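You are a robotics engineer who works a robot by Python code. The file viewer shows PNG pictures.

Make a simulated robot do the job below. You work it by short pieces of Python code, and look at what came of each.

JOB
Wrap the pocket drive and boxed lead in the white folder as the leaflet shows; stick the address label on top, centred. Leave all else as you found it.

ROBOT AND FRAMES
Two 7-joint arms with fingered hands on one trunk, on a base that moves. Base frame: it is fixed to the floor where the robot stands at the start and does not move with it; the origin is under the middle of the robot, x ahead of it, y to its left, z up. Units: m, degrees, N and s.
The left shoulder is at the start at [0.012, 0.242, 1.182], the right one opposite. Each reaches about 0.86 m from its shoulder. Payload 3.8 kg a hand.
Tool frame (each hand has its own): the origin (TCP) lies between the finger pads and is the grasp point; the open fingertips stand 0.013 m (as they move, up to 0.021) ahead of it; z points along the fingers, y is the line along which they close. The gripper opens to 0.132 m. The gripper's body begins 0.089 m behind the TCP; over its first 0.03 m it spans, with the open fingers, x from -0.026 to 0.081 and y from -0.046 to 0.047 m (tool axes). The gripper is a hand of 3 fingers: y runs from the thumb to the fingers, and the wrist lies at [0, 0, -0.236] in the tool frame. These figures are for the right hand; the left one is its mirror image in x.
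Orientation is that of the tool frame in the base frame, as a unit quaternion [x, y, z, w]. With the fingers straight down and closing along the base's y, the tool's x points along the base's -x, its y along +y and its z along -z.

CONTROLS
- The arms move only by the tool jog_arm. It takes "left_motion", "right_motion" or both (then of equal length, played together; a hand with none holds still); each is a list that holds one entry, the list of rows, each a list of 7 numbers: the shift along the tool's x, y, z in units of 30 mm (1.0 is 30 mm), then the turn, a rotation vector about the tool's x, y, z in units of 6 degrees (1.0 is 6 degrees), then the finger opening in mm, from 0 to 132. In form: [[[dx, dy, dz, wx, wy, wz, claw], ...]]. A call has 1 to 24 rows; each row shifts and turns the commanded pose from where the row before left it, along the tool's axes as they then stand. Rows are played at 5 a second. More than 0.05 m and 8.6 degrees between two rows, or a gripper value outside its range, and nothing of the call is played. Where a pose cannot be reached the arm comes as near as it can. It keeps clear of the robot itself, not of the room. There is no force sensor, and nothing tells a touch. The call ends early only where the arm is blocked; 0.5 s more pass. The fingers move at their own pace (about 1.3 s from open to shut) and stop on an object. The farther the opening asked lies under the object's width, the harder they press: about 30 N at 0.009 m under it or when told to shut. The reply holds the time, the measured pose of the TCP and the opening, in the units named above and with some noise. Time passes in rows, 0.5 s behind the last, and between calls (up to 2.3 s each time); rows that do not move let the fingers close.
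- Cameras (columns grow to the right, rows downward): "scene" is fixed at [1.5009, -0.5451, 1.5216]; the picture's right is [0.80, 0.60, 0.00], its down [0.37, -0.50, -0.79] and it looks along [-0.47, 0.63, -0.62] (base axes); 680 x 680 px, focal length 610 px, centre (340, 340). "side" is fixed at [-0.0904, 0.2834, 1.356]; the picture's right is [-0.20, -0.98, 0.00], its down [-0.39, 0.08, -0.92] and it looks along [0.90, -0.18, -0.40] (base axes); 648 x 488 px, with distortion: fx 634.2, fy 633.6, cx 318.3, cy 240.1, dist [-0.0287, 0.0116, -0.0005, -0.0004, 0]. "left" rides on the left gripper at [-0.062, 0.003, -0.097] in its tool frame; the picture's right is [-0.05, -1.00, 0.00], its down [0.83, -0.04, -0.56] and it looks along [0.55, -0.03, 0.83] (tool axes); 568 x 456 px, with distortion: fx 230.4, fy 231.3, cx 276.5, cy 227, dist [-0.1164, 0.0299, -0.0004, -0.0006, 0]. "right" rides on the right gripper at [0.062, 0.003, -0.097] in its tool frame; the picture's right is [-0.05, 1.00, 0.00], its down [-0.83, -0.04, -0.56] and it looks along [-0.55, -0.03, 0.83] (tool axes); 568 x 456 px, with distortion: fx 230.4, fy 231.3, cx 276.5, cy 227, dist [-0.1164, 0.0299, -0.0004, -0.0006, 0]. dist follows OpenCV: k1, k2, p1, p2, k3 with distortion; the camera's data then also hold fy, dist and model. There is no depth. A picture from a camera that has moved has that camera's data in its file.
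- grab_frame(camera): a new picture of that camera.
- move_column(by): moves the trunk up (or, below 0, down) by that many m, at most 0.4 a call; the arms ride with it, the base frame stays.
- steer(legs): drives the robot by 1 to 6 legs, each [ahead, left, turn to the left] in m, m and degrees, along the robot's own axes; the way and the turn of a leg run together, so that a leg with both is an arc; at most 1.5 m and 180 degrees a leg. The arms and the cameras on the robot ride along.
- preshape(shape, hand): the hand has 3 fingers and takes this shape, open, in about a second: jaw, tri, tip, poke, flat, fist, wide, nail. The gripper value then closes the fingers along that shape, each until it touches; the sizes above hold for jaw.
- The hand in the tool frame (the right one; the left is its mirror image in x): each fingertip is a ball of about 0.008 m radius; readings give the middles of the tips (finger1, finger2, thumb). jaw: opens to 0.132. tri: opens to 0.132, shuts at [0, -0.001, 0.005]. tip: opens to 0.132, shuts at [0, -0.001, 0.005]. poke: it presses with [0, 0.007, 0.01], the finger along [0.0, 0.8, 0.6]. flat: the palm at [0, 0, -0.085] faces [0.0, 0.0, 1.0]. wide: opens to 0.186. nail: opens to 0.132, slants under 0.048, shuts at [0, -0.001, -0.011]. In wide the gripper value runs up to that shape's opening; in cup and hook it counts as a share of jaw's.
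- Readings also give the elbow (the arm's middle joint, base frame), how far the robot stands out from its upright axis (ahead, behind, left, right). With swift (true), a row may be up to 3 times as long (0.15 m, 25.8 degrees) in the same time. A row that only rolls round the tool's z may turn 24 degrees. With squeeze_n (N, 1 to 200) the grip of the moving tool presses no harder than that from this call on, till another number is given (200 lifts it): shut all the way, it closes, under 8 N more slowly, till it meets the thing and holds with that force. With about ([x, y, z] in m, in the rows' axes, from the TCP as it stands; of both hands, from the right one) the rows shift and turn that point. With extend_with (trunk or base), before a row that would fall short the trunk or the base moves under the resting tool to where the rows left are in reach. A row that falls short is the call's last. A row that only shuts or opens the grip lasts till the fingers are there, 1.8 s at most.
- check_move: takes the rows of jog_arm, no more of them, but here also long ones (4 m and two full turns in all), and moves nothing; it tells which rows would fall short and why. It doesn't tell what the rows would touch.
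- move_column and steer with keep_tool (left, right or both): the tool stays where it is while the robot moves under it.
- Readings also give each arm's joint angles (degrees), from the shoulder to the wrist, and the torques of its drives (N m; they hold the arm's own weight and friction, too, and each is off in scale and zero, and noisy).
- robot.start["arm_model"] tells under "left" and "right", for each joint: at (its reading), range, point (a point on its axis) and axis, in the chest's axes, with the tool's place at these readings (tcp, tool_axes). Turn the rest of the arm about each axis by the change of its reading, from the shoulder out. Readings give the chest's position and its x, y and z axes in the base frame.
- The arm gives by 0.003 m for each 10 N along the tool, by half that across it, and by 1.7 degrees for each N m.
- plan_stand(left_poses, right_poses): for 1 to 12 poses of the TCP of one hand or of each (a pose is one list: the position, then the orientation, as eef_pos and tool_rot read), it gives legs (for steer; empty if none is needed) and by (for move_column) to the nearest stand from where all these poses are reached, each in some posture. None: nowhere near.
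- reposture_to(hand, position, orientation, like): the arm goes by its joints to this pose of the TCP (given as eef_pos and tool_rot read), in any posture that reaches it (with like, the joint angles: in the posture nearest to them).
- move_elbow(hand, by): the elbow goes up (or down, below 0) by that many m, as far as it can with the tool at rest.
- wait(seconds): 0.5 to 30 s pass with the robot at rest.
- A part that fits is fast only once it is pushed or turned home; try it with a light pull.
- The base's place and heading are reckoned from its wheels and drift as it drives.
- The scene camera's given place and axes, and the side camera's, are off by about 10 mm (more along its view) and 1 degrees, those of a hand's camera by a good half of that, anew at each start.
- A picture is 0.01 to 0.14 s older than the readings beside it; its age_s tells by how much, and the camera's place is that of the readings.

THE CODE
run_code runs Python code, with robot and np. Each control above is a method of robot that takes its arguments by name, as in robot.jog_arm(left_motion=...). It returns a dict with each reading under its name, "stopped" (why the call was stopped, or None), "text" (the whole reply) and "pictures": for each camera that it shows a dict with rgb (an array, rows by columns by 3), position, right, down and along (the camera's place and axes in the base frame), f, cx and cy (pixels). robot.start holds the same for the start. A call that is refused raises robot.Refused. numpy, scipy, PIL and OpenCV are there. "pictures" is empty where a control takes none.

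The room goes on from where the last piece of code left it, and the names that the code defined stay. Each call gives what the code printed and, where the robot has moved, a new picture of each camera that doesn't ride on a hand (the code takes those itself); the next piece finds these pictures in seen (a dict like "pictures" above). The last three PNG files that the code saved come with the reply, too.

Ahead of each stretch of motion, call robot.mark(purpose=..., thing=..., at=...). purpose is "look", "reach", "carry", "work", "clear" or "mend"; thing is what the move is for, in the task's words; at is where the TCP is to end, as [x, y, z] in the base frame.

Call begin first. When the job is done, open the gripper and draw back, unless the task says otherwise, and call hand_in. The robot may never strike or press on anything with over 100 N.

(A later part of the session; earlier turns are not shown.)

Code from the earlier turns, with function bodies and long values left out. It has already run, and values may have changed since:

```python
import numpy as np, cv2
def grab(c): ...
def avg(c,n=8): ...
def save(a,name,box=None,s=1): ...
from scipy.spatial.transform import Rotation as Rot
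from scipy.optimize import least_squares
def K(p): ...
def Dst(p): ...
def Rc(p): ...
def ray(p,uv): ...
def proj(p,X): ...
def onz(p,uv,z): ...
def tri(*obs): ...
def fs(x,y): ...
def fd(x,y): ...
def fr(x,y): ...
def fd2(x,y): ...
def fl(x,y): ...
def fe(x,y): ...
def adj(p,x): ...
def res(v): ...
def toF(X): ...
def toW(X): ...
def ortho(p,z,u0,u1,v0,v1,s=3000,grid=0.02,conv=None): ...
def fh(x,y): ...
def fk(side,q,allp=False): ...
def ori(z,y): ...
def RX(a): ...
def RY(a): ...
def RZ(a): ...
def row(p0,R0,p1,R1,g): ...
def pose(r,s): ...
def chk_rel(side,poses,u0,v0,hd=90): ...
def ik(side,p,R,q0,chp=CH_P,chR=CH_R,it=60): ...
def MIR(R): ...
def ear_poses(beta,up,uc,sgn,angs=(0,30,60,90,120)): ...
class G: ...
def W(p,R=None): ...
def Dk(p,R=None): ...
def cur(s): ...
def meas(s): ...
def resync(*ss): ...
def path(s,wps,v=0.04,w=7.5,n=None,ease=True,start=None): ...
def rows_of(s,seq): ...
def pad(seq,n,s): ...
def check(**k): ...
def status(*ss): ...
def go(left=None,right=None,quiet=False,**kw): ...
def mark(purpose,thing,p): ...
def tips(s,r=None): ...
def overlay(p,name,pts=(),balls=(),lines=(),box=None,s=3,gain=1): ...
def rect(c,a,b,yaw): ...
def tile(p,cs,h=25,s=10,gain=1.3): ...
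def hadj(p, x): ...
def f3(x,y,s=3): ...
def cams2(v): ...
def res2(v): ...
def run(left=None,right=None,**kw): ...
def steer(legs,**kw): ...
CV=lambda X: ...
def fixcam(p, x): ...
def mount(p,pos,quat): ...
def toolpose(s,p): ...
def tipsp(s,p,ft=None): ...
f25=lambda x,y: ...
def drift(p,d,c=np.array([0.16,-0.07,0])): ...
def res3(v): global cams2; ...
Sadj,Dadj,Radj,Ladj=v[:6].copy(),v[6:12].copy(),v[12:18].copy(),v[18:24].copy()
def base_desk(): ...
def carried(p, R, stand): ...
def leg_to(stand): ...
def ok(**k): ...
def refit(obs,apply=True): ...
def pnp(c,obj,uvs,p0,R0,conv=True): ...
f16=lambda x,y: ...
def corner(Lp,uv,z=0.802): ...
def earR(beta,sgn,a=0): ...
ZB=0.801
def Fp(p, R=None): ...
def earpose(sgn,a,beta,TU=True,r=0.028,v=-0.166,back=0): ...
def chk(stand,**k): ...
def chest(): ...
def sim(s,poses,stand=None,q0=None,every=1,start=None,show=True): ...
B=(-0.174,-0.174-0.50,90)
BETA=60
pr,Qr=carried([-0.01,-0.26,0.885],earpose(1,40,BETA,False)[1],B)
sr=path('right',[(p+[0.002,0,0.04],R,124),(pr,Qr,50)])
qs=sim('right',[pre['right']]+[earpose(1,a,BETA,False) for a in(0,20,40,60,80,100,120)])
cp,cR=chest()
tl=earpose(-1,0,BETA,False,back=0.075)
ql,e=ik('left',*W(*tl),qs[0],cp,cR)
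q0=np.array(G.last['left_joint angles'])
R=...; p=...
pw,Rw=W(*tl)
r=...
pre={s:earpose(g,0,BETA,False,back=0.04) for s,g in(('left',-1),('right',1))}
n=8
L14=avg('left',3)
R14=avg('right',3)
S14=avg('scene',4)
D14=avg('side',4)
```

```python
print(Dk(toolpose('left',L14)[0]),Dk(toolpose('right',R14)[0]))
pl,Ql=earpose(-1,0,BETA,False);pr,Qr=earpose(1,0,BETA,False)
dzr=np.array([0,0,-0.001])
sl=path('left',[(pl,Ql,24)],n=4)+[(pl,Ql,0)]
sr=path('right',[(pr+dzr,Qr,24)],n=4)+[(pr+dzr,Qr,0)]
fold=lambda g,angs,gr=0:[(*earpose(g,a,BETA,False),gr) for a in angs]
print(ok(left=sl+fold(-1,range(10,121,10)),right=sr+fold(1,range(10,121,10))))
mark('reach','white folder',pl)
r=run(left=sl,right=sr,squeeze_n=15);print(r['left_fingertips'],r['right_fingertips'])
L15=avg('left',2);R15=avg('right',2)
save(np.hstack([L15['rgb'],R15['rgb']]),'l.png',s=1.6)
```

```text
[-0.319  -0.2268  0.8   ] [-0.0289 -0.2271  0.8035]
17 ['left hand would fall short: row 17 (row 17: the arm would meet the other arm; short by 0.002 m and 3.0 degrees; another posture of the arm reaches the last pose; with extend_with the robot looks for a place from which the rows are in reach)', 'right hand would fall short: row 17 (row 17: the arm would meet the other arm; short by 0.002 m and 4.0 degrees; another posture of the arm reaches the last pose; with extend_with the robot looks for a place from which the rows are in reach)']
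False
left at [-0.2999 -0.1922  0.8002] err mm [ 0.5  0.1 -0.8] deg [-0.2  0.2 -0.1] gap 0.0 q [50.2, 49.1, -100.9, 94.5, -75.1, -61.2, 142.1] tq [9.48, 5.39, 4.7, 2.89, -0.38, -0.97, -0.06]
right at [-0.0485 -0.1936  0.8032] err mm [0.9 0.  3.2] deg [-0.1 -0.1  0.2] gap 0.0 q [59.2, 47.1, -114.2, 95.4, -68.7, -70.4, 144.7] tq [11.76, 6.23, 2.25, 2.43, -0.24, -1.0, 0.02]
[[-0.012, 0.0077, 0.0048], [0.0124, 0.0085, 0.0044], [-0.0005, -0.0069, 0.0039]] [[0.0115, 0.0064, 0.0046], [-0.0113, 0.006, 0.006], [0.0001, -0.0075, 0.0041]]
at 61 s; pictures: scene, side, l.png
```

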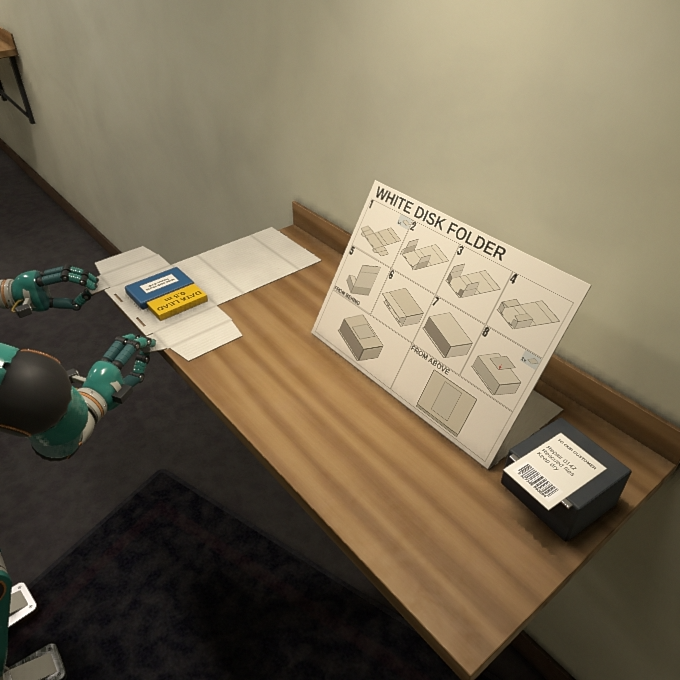

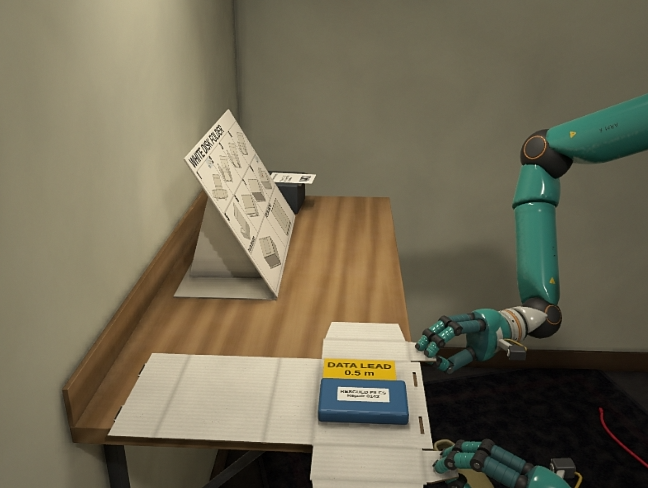

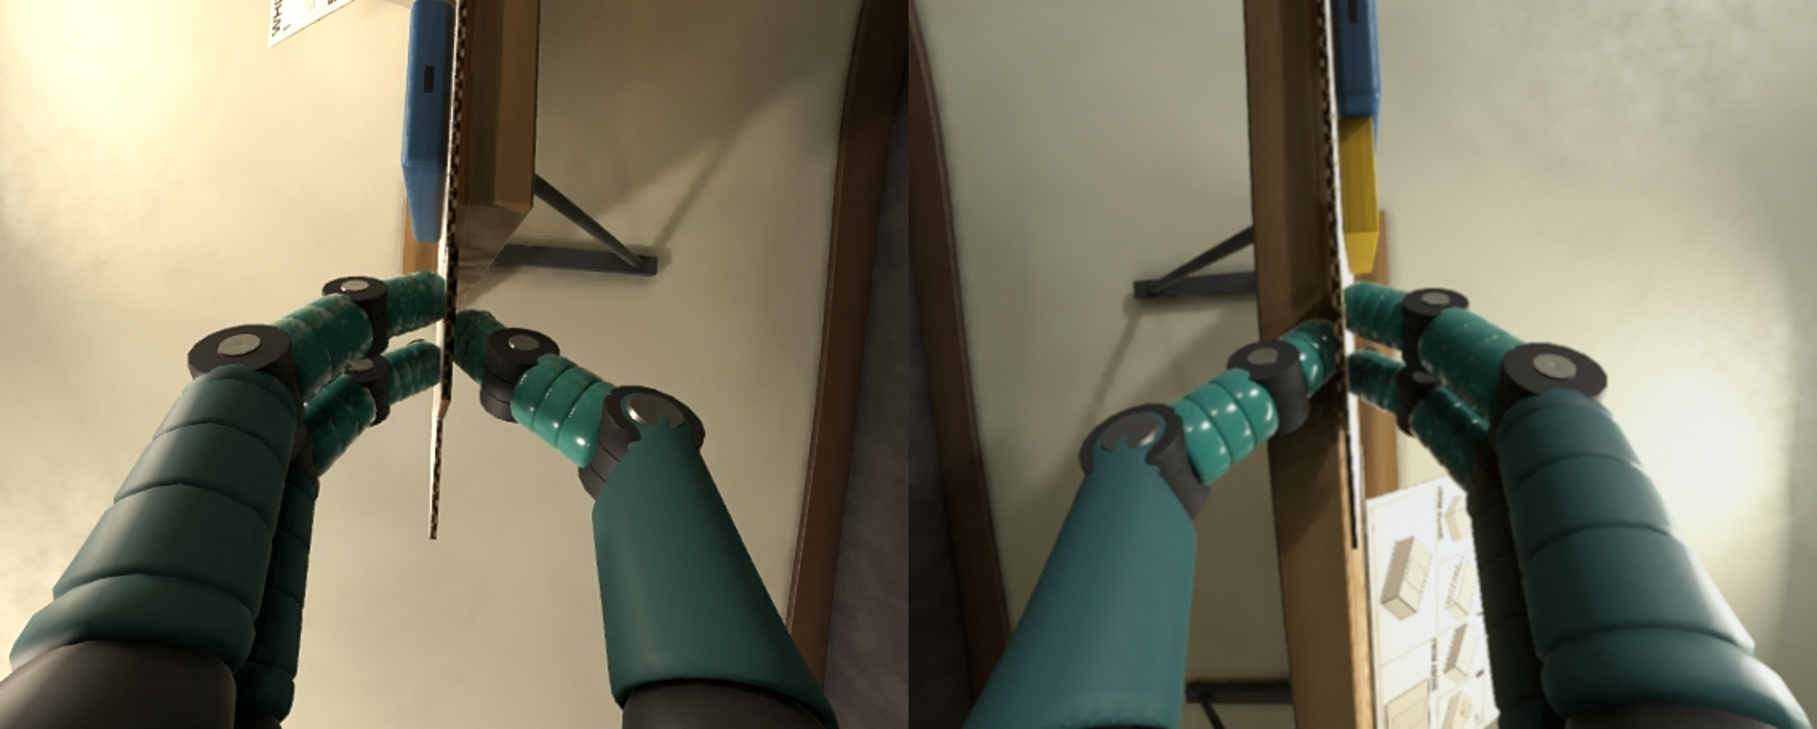

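```python
G.cmd['right']=(G.cmd['right'][0]+[0,0,0.003],G.cmd['right'][1])
def eased(a0,a1,n):
    t=np.arange(1,n+1)/n;t=t-0.45*np.sin(2*np.pi*t)/(2*np.pi);return a0+(a1-a0)*t
an=eased(0,100,19)
mark('work','white folder',earpose(-1,100,BETA,False)[0])
r=run(left=fold(-1,an),right=fold(1,an));print(r['left_fingertips'],r['right_fingertips'])
def snap(n=2):
    G.L=avg('left',n);G.Rr=avg('right',n);G.S=avg('scene',n+2);G.D=avg('side',n+2)
    G.Lc=hadj(G.L,Ladj);G.Rc=hadj(G.Rr,Radj);G.Sc=fixcam(G.S,Sadj);G.Dc=fixcam(G.D,Dadj)
def show(sbox=(40,170,340,400),dbox=(230,280,530,488),lines=(),balls=False):
    b=list(tipsp('left',G.L))+list(tipsp('right',G.Rr)) if balls else ()
    save(np.hstack([overlay(G.Lc,None,lines=lines,s=1.7),overlay(G.Rc,None,lines=lines,s=1.7)]),'hands.png')
    overlay(G.Sc,'sc.png',lines=lines,balls=b,box=sbox,s=4.5);overlay(G.Dc,'sd.png',lines=lines,balls=b,box=dbox,s=4.5)
snap();show()
```

```text
left at [-0.268  -0.1924  0.8311] err mm [-0.5  0.1  2.5] deg [ 0.1  0.1 -0.3] gap 0.0 q [84.6, 31.0, -115.0, 113.0, 9.4, -91.1, 32.0] tq [12.08, 1.49, 3.89, 1.75, 0.13, -0.1, -0.12]
right at [-0.0806 -0.1929  0.8299] err mm [1.7 0.6 1.3] deg [0.1 0.3 0.1] gap 0.0 q [92.9, 26.1, -124.5, 112.6, 15.5, -88.7, 43.2] tq [13.48, 2.39, 2.68, 1.85, 0.01, 0.2, -0.02]
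[[-0.012, 0.0077, 0.0048], [0.012, 0.0064, 0.0056], [-0.0003, -0.008, 0.0032]] [[0.012, 0.008, 0.0053], [-0.0125, 0.0041, 0.0046], [0.0004, -0.0085, 0.0041]]
at 65 s; pictures: scene, side, hands.png, sc.png, sd.png
```

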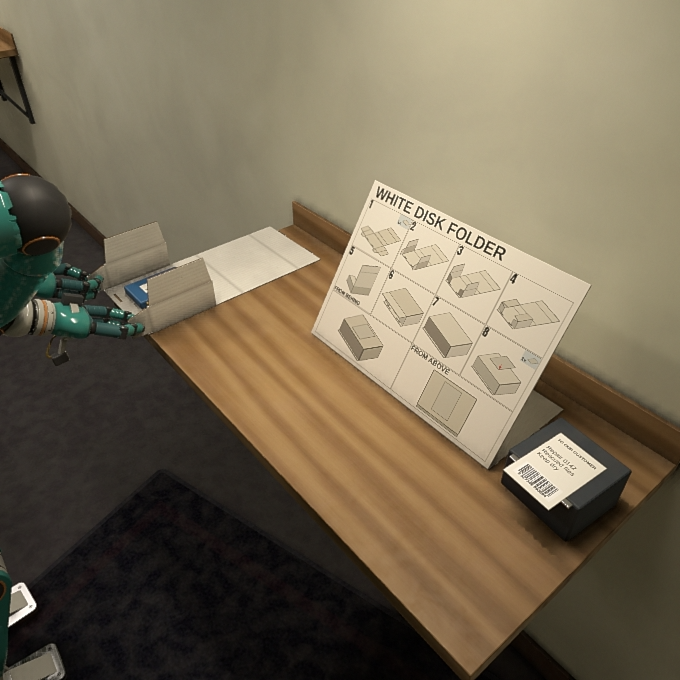

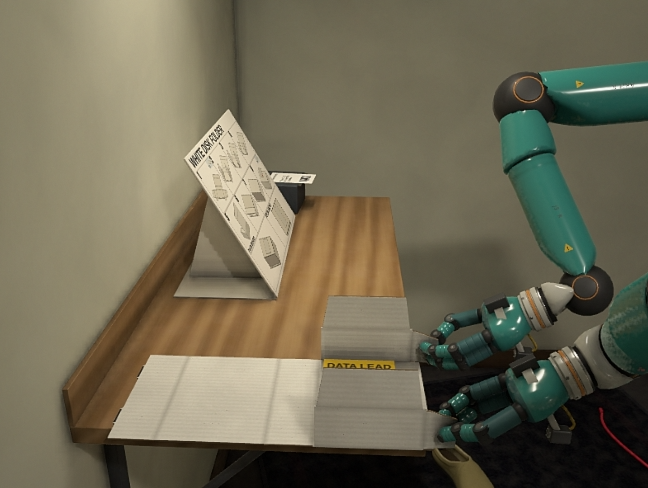

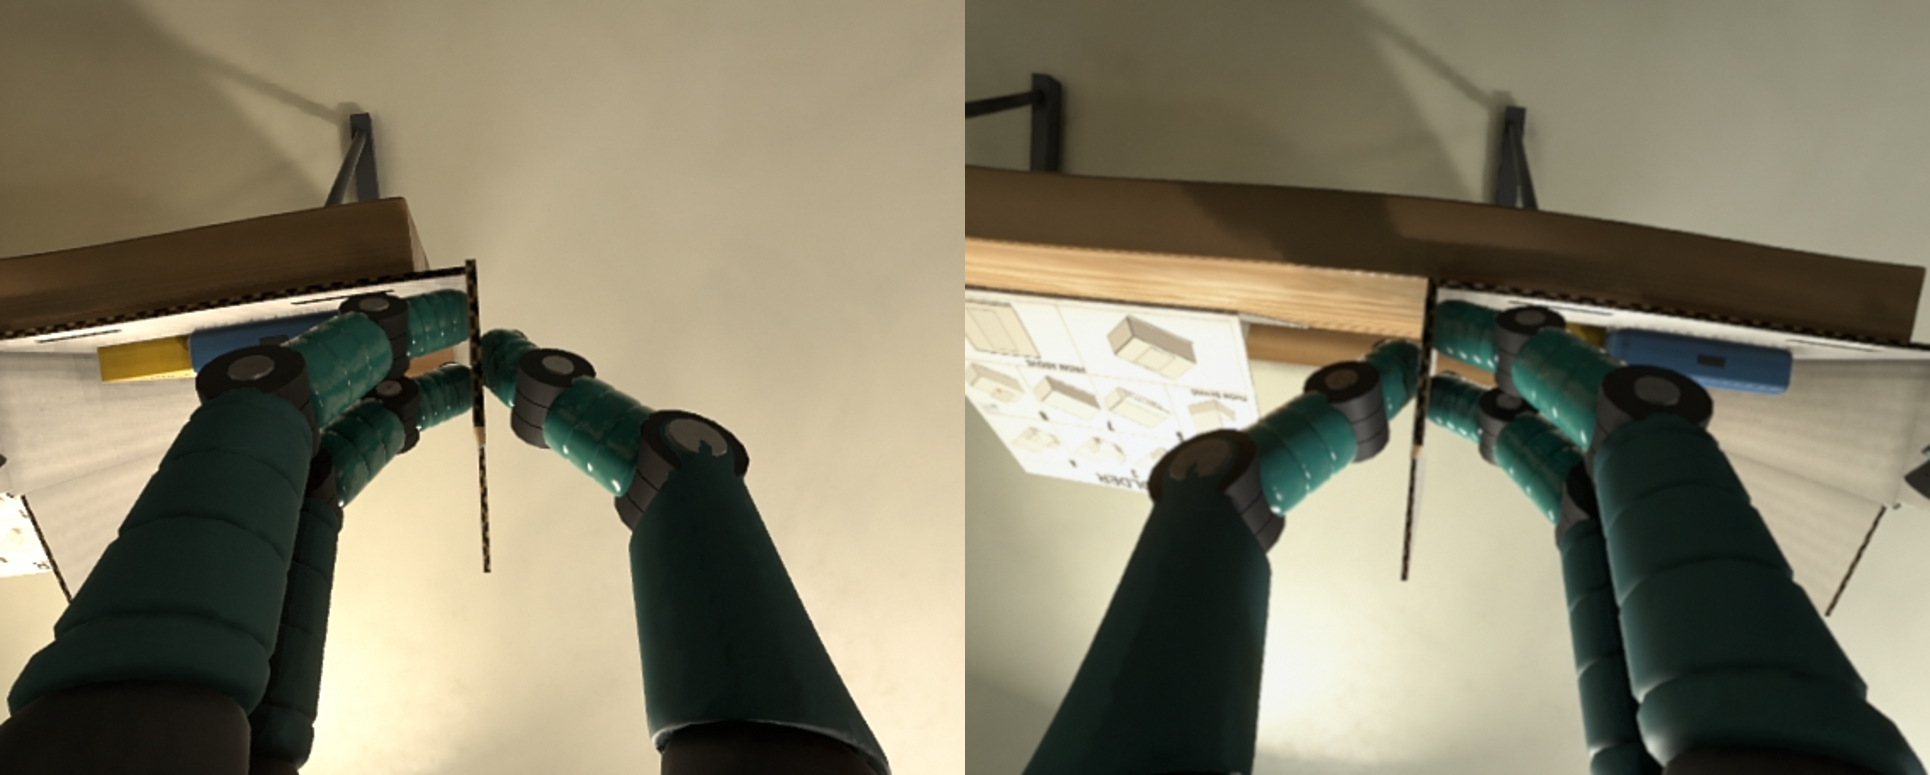

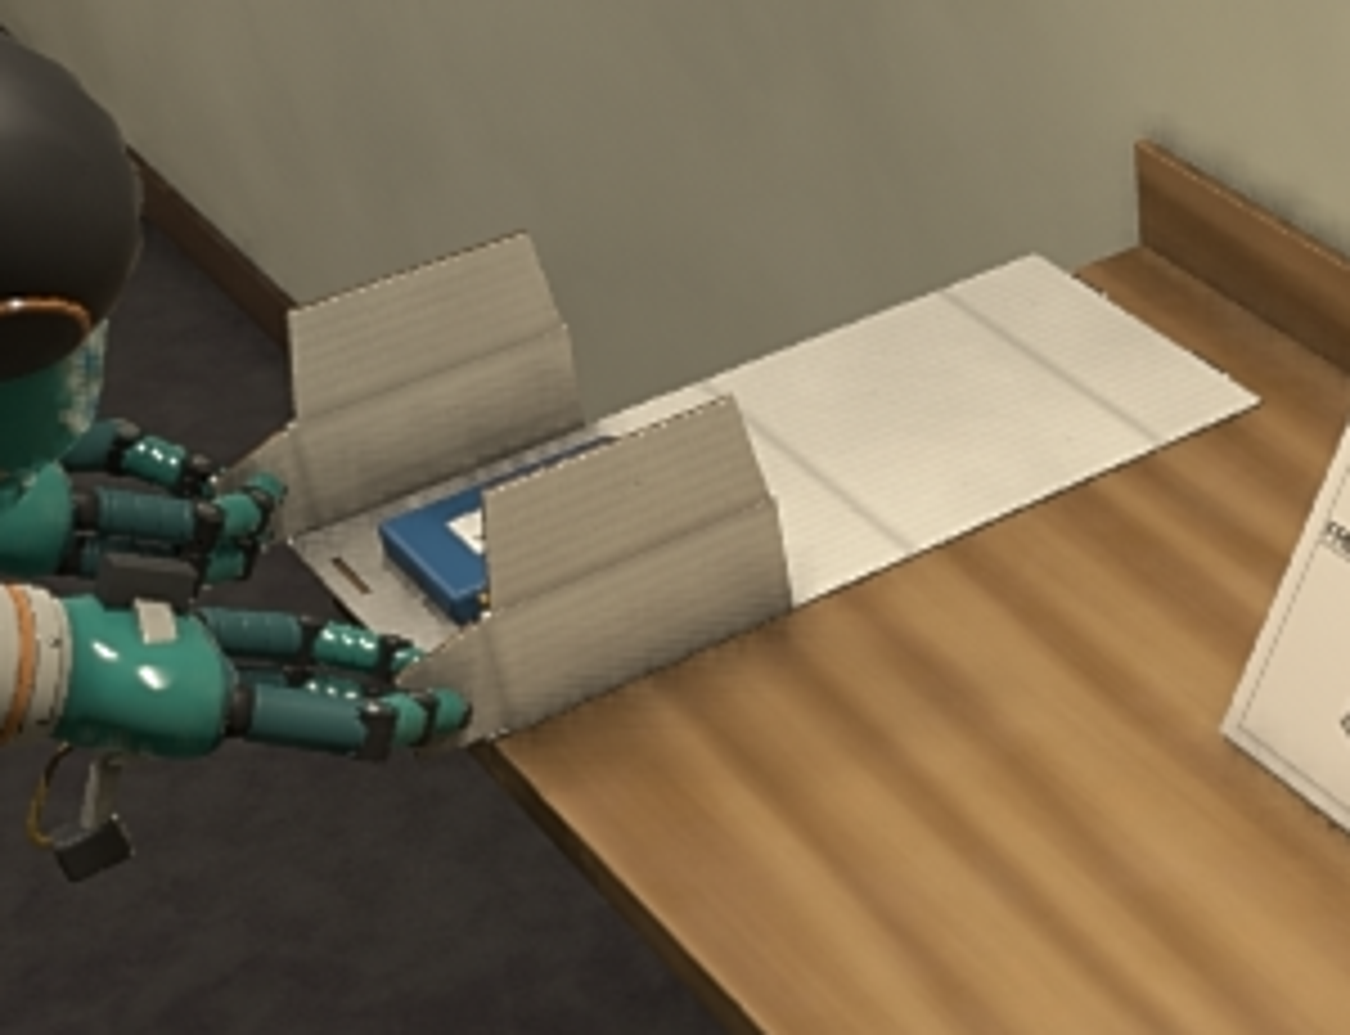

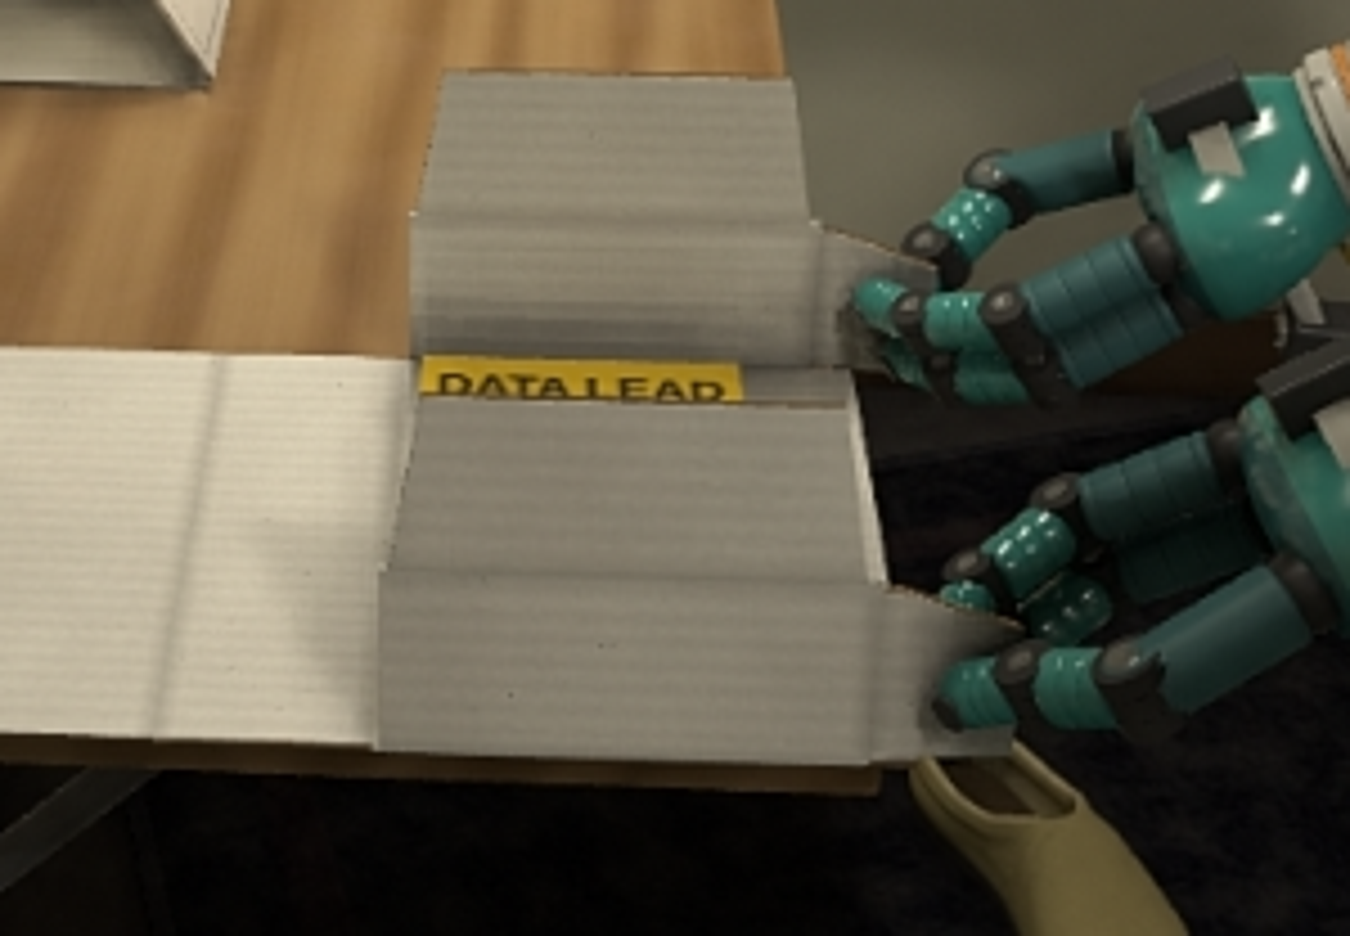

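```python
ST=dict(u=-0.174,v=-0.027,yaw=-0.3,wL=95,wR=95,eL=0,eR=0,fL=0,fR=0,b=0,l=0,f=0)
HW=0.0975;WH=0.059;BH=0.0625;LL=0.1425;FH=0.062;EV=-0.137
def model(st):
    pts={};polys=[]
    def add(names,X):
        X=[RZ(st['yaw'])@np.array(x,float)+[st['u'],st['v'],ZB] for x in X]
        for n_,x in zip(names,X): pts[n_]=x
        polys.append(X+[X[0]])
    add(['bLf','bRf','bRb','bLb'],[[-0.097,-0.152,0],[0.097,-0.152,0],[0.097,0.001,0],[-0.097,0.001,0]])
    for s,g in(('L',-1),('R',1)):
        m=np.array([g,1,1]);Rw=RY(-st['w'+s]);o=np.array([HW,0,0])
        add([s+'w0b',s+'w1b',s+'w1f',s+'w0f'],[m*(o+Rw@x) for x in np.array([[0,-0.0005,0],[WH,-0.0005,0],[WH,EV,0],[0,EV,0]])])
        Rf=Rw@RY(-st['f'+s]);of=o+Rw@[WH,0,0]
        add([s+'f0b',s+'f1b',s+'f1f',s+'f0f'],[m*(of+Rf@x) for x in np.array([[0,-0.003,0],[0.055,-0.0115,0],[0.055,-0.1255,0],[0,-0.134,0]])])
        Re=Rw@RX(-st['e'+s]);oe=o+[0,EV,0]
        add([s+'e0l',s+'e1l',s+'e1h',s+'e0h'],[m*(oe+Re@x) for x in np.array([[0.003,0,0],[0.003,-0.041,0],[0.0455,-0.041,0],[0.057,0,0]])])
        add([s+'s1',s+'s2',s+'s3',s+'s4'],[m*x for x in np.array([[0.034,-0.139,.0015],[0.070,-0.139,.0015],[0.070,-0.1435,.0015],[0.034,-0.1435,.0015]])])
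    o=np.array([0,0.0015,0]);R=np.eye(3)
    for k,L_ in(('b',BH),('l',LL),('f',FH)):
        R=R@RX(st[k]);e=o+R@[0,L_,0]
        add([k+'0L',k+'0R',k+'1R',k+'1L'],[o+[-.0975,0,0],o+[.0975,0,0],e+[.0975,0,0],e+[-.0975,0,0]]);o=e
    return pts,polys
def mlines(st=None): return [[W(x) for x in p] for p in model(st or ST)[1]]
def fit(obs,keys,st=None,verbose=True):
    st=dict(st or ST)
    def f(x):
        s=dict(st);s.update(zip(keys,x));pts=model(s)[0]
        return np.concatenate([proj(c,W(pts[k]))[0]-uv for c,k,uv in obs])
    sc=[0.001 if k in'uv' else 1 for k in keys]
    s=least_squares(f,[st[k] for k in keys],x_scale=sc,loss='soft_l1');st.update(zip(keys,s.x))
    if verbose: print({k:round(float(st[k]),4 if k in'uv' else 1) for k in keys},'rms',round(float(np.sqrt(np.mean(s.fun**2))),2),np.round(s.fun,1))
    return st
SB=(40,170,340,400);DB=(230,280,530,488)
ps=lambda x,y:(SB[0]+(x+.5)/4.5-.5,SB[1]+(y+.5)/4.5-.5)
pdd=lambda x,y:(DB[0]+(x+.5)/4.5-.5,DB[1]+(y+.5)/4.5-.5)
obs=[(G.Sc,k,ps(*q)) for k,q in dict(Lf1f=(288,314),Lf1b=(526,232),Rf1f=(483,490),Rf1b=(733,395),f1L=(1032,253),f1R=(1261,401),Rw0b=(791,607)).items()]+[(G.Dc,k,pdd(*q)) for k,q in dict(Rf1b=(443,70),Rf1f=(790,77),Lf1b=(422,394),Lf1f=(845,403),Lw0b=(379,748),Lw1b=(379,569),Rw1b=(412,212)).items()]
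ST=fit(obs,['u','v','yaw','wL','wR'])
r=run(left=[(*cur('left'),16)],right=[(*cur('right'),16)])
snap();show(lines=mlines())
```

```text
{'u': -0.1774, 'v': -0.028, 'yaw': 0.4, 'wL': 94.9, 'wR': 90.4} rms 0.55 [ 0.4 -0.1  0.6 -0.   0.1  0.7  0.5 -0.   1.3 -0.3  1.  -0.3  0.8 -0.   0.1  0.1  0.7  0.4  0.2 -0.2  1.1  0.4  0.1  0.7  0.4  0.1 -0.6  0.6]
left at [-0.2667 -0.1923  0.8284] err mm [ 0.8  0.3 -0.2] deg [ 0.   0.1 -0.2] gap 0.0188 q [84.6, 30.8, -115.1, 112.8, 9.4, -91.1, 32.1] tq [13.24, 2.27, 5.83, 1.33, -0.78, -0.61, -0.04]
right at [-0.0812 -0.1924  0.8294] err mm [1.1 1.1 0.8] deg [0.1 0.3 0.1] gap 0.0184 q [92.9, 26.0, -124.5, 112.4, 15.5, -88.7, 43.2] tq [14.63, 3.86, 3.33, 1.38, -0.64, -0.76, 0.02]
at 67 s; pictures: scene, side, hands.png, sc.png, sd.png
```

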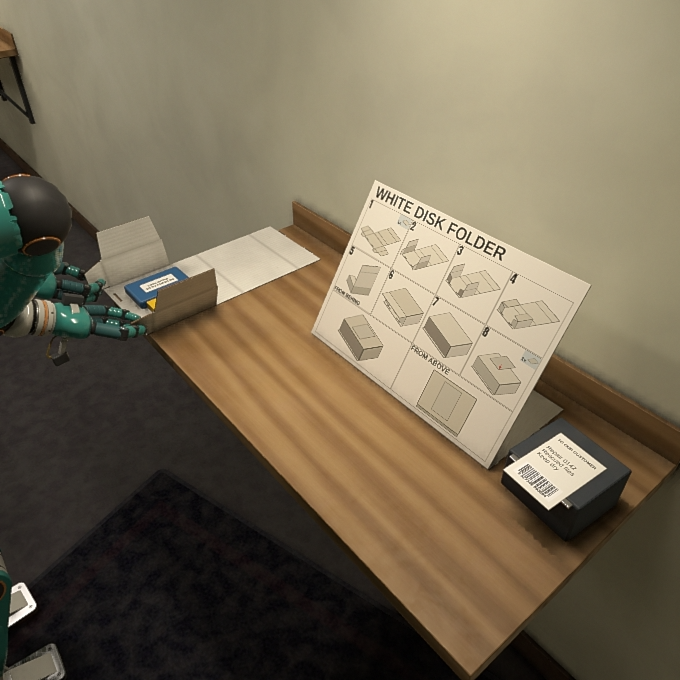

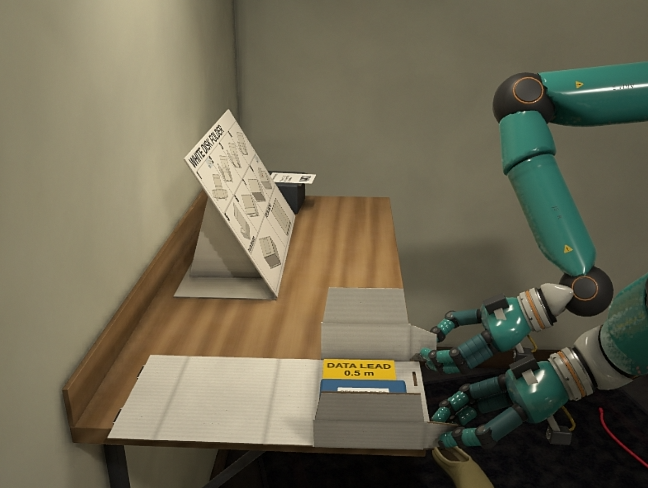

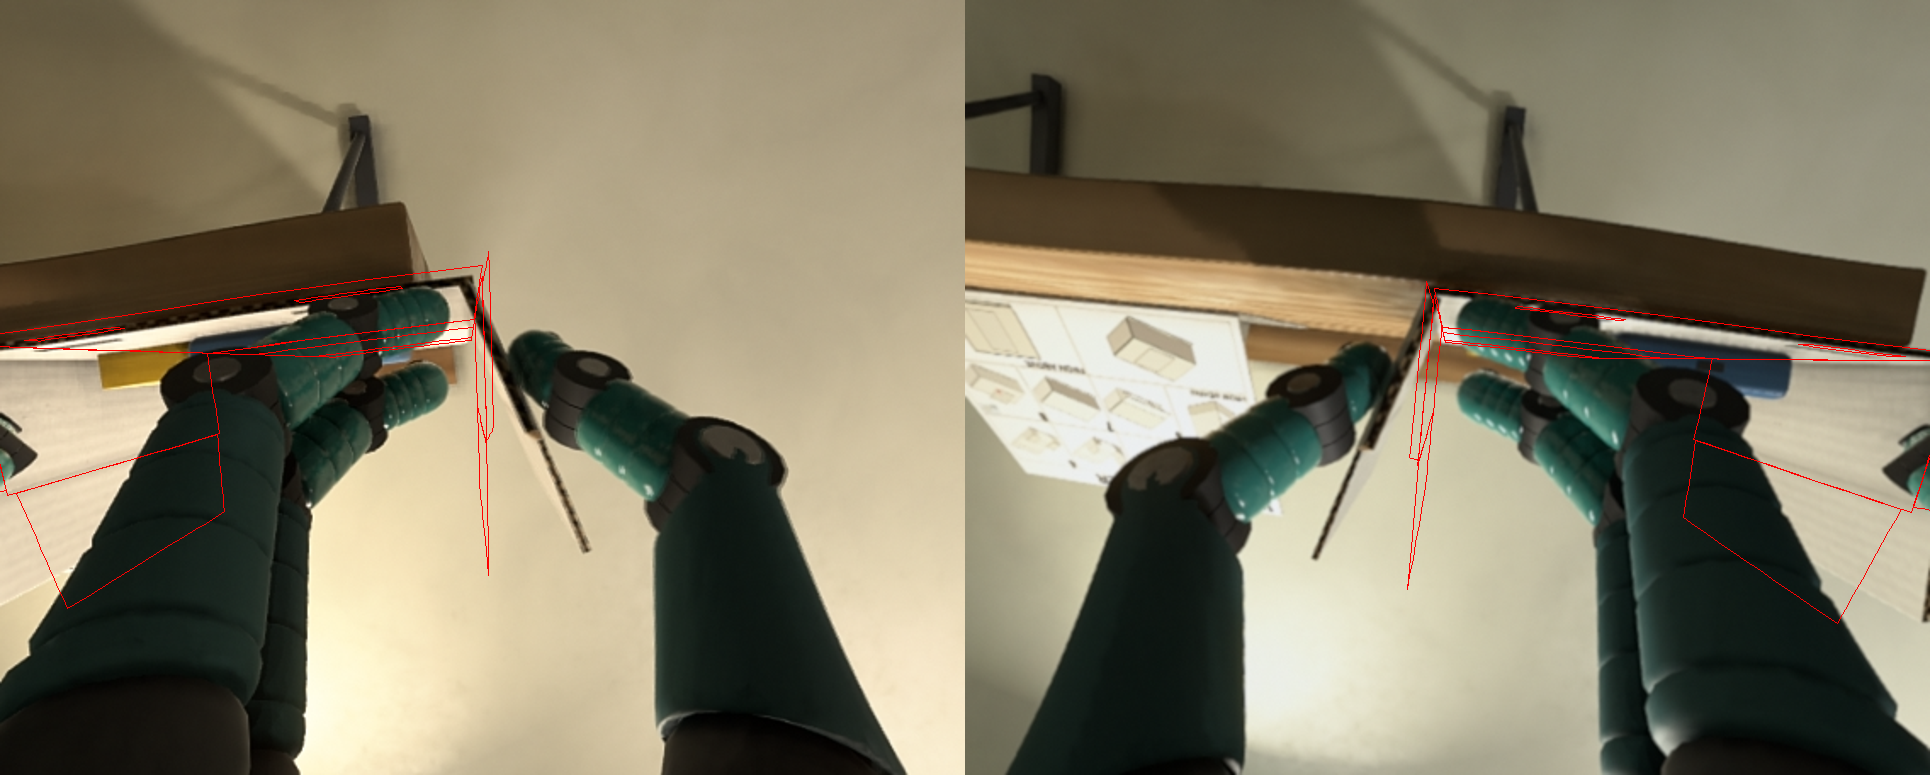

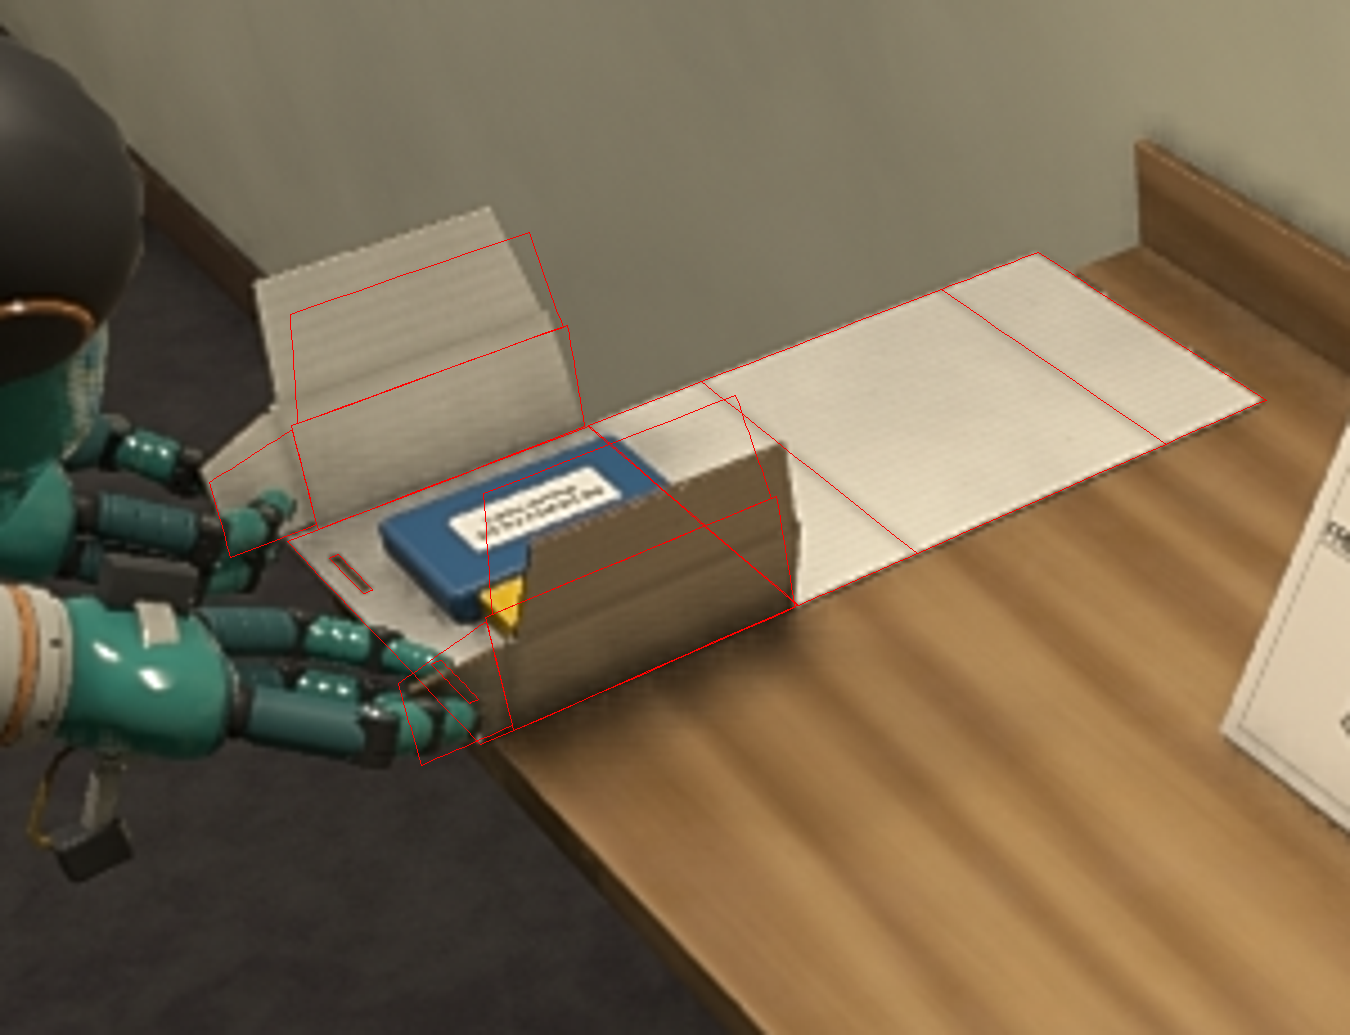

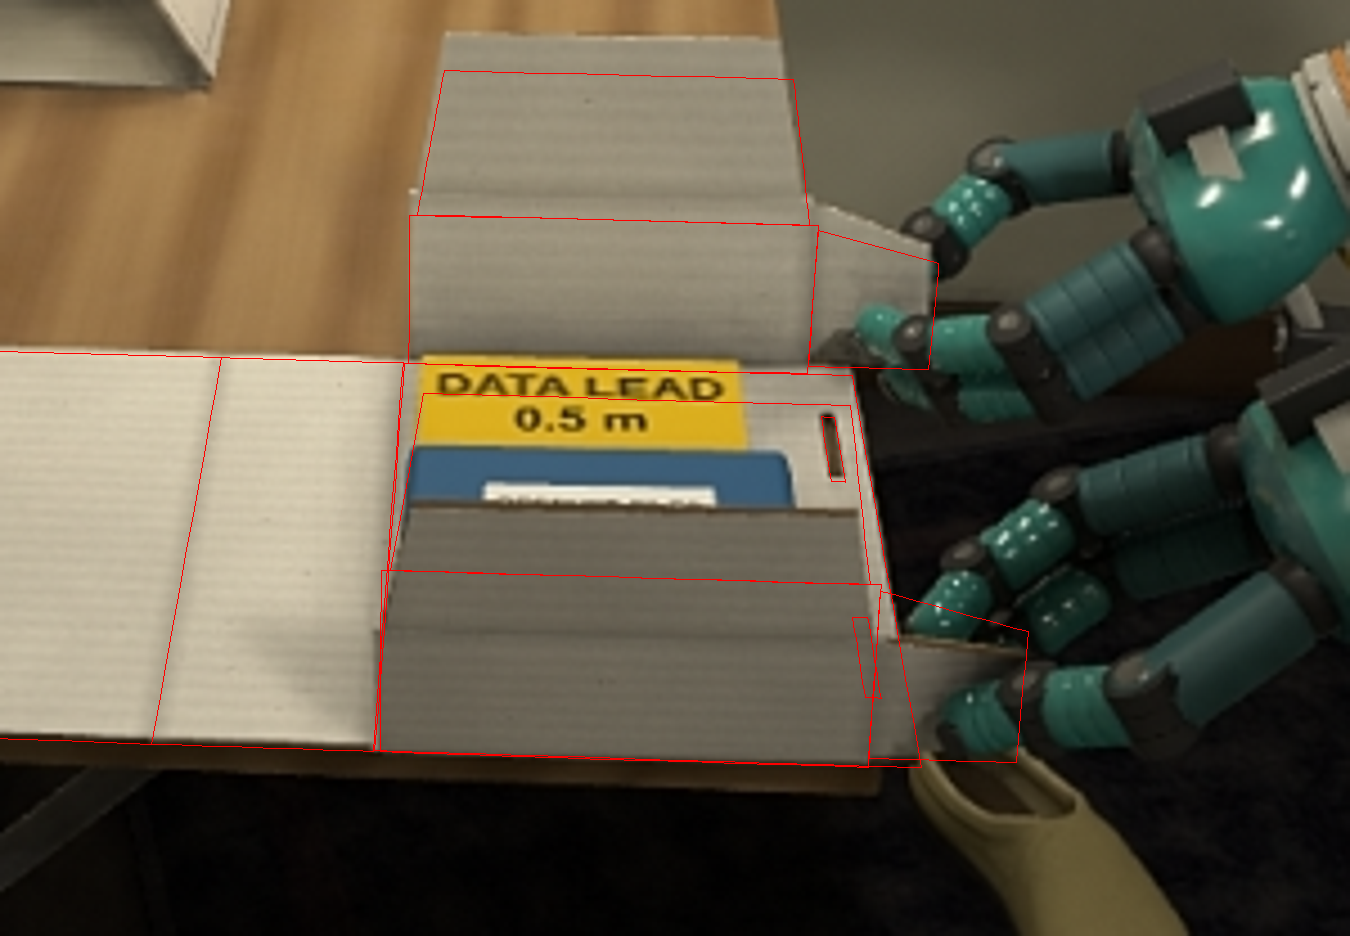

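```python
ph=lambda x,y:((x+.5)/1.7-.5,(y+.5)/1.7-.5)
pr_=lambda x,y:((x-965+.5)/1.7-.5,(y+.5)/1.7-.5)
obs=[(G.Sc,k,ps(*q)) for k,q in dict(Lf1f=(255,284),Lf1b=(489,207),Rf1f=(528,542),Rf1b=(782,440),f1L=(1033,252),f1R=(1262,400),Rw0b=(793,606),Le1h=(202,468)).items()]+[(G.Dc,k,pdd(*q)) for k,q in dict(Rf1b=(446,32),Rf1f=(779,40),Lf1b=(410,501),Lf1f=(858,511),Lw0b=(379,746),Lw1b=(375,630),Rw1b=(410,189),Re1h=(932,243)).items()]
ST=fit(obs,['u','v','yaw','wL','wR','eL','eR'])
def pdist(X,poly):
    n=np.cross(poly[1]-poly[0],poly[2]-poly[1]);n/=np.linalg.norm(n);return (X-poly[0])@n
pts,polys=model(ST)
for s,k in(('left','L'),('right','R')):
    T=[Dk(t) for t in tipsp(s,G.L if s=='left' else G.Rr)];print([round(pdist(t,[pts[k+'e0l'],pts[k+'e1l'],pts[k+'e1h']])*1000,1) for t in T],G.last[s+'_fingertips'])
save(np.hstack([overlay(G.Lc,None,box=(240,140,380,300),s=6,gain=1.6),overlay(G.Rc,None,box=(190,140,330,300),s=6,gain=1.6)]),'o1.png')
```

```text
{'u': -0.1768, 'v': -0.0273, 'yaw': 0.4, 'wL': 73.4, 'wR': 72.5, 'eL': 7.7, 'eR': -2.1} rms 0.6 [-0.1  0.3  0.2 -0.1  0.2  0.2  0.1  0.1  1.5 -0.1  1.2 -0.1  0.7  0.2 -0.1  0.7 -0.2  0.7  0.7  0.7  0.9 -0.1  1.   0.6 -0.4  0.8 -0.2 -0.9 -0.   0.9 -0.4
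  0.3]
[np.float64(-17.4), np.float64(-28.3), np.float64(7.3)] [[-0.0126, 0.0157, 0.0047], [0.0117, 0.0155, 0.0049], [0.0001, -0.0189, 0.0034]]
[np.float64(19.1), np.float64(28.4), np.float64(-8.2)] [[0.0123, 0.016, 0.0055], [-0.0122, 0.016, 0.0044], [0.0005, -0.02, 0.004]]
at 67 s; pictures: o1.png
```

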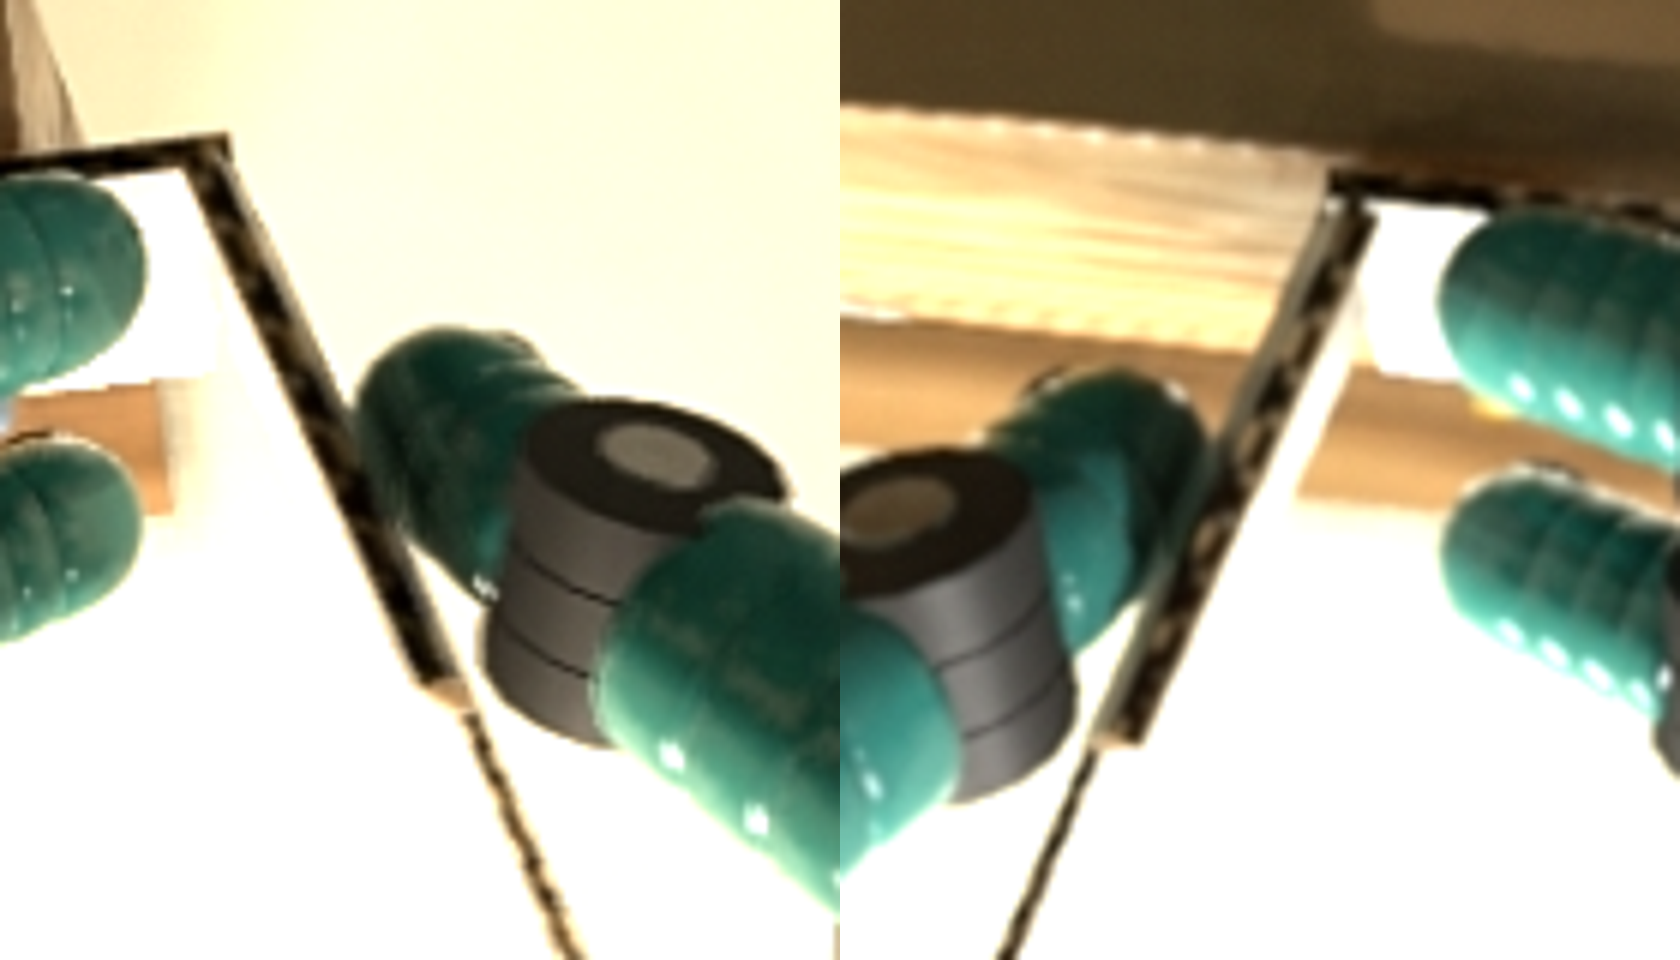

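```python
mark('look','white folder',cur('left')[0])
r=run(left=[(*cur('left'),40)],right=[(*cur('right'),40)])
snap();show(lines=mlines())
```

```text
left at [-0.2665 -0.1923  0.8282] err mm [ 1.   0.2 -0.4] deg [ 0.   0.1 -0.2] gap 0.041 q [84.5, 30.8, -115.1, 112.8, 9.4, -91.1, 32.1] tq [13.5, 2.86, 5.44, 1.35, -0.56, -0.64, -0.06]
right at [-0.0812 -0.1926  0.8293] err mm [1.  0.8 0.7] deg [0.1 0.3 0.1] gap 0.0413 q [92.9, 26.0, -124.5, 112.4, 15.5, -88.7, 43.2] tq [14.52, 3.96, 2.84, 1.18, -0.34, -0.62, -0.03]
at 69 s; pictures: scene, side, hands.png, sc.png, sd.png
```

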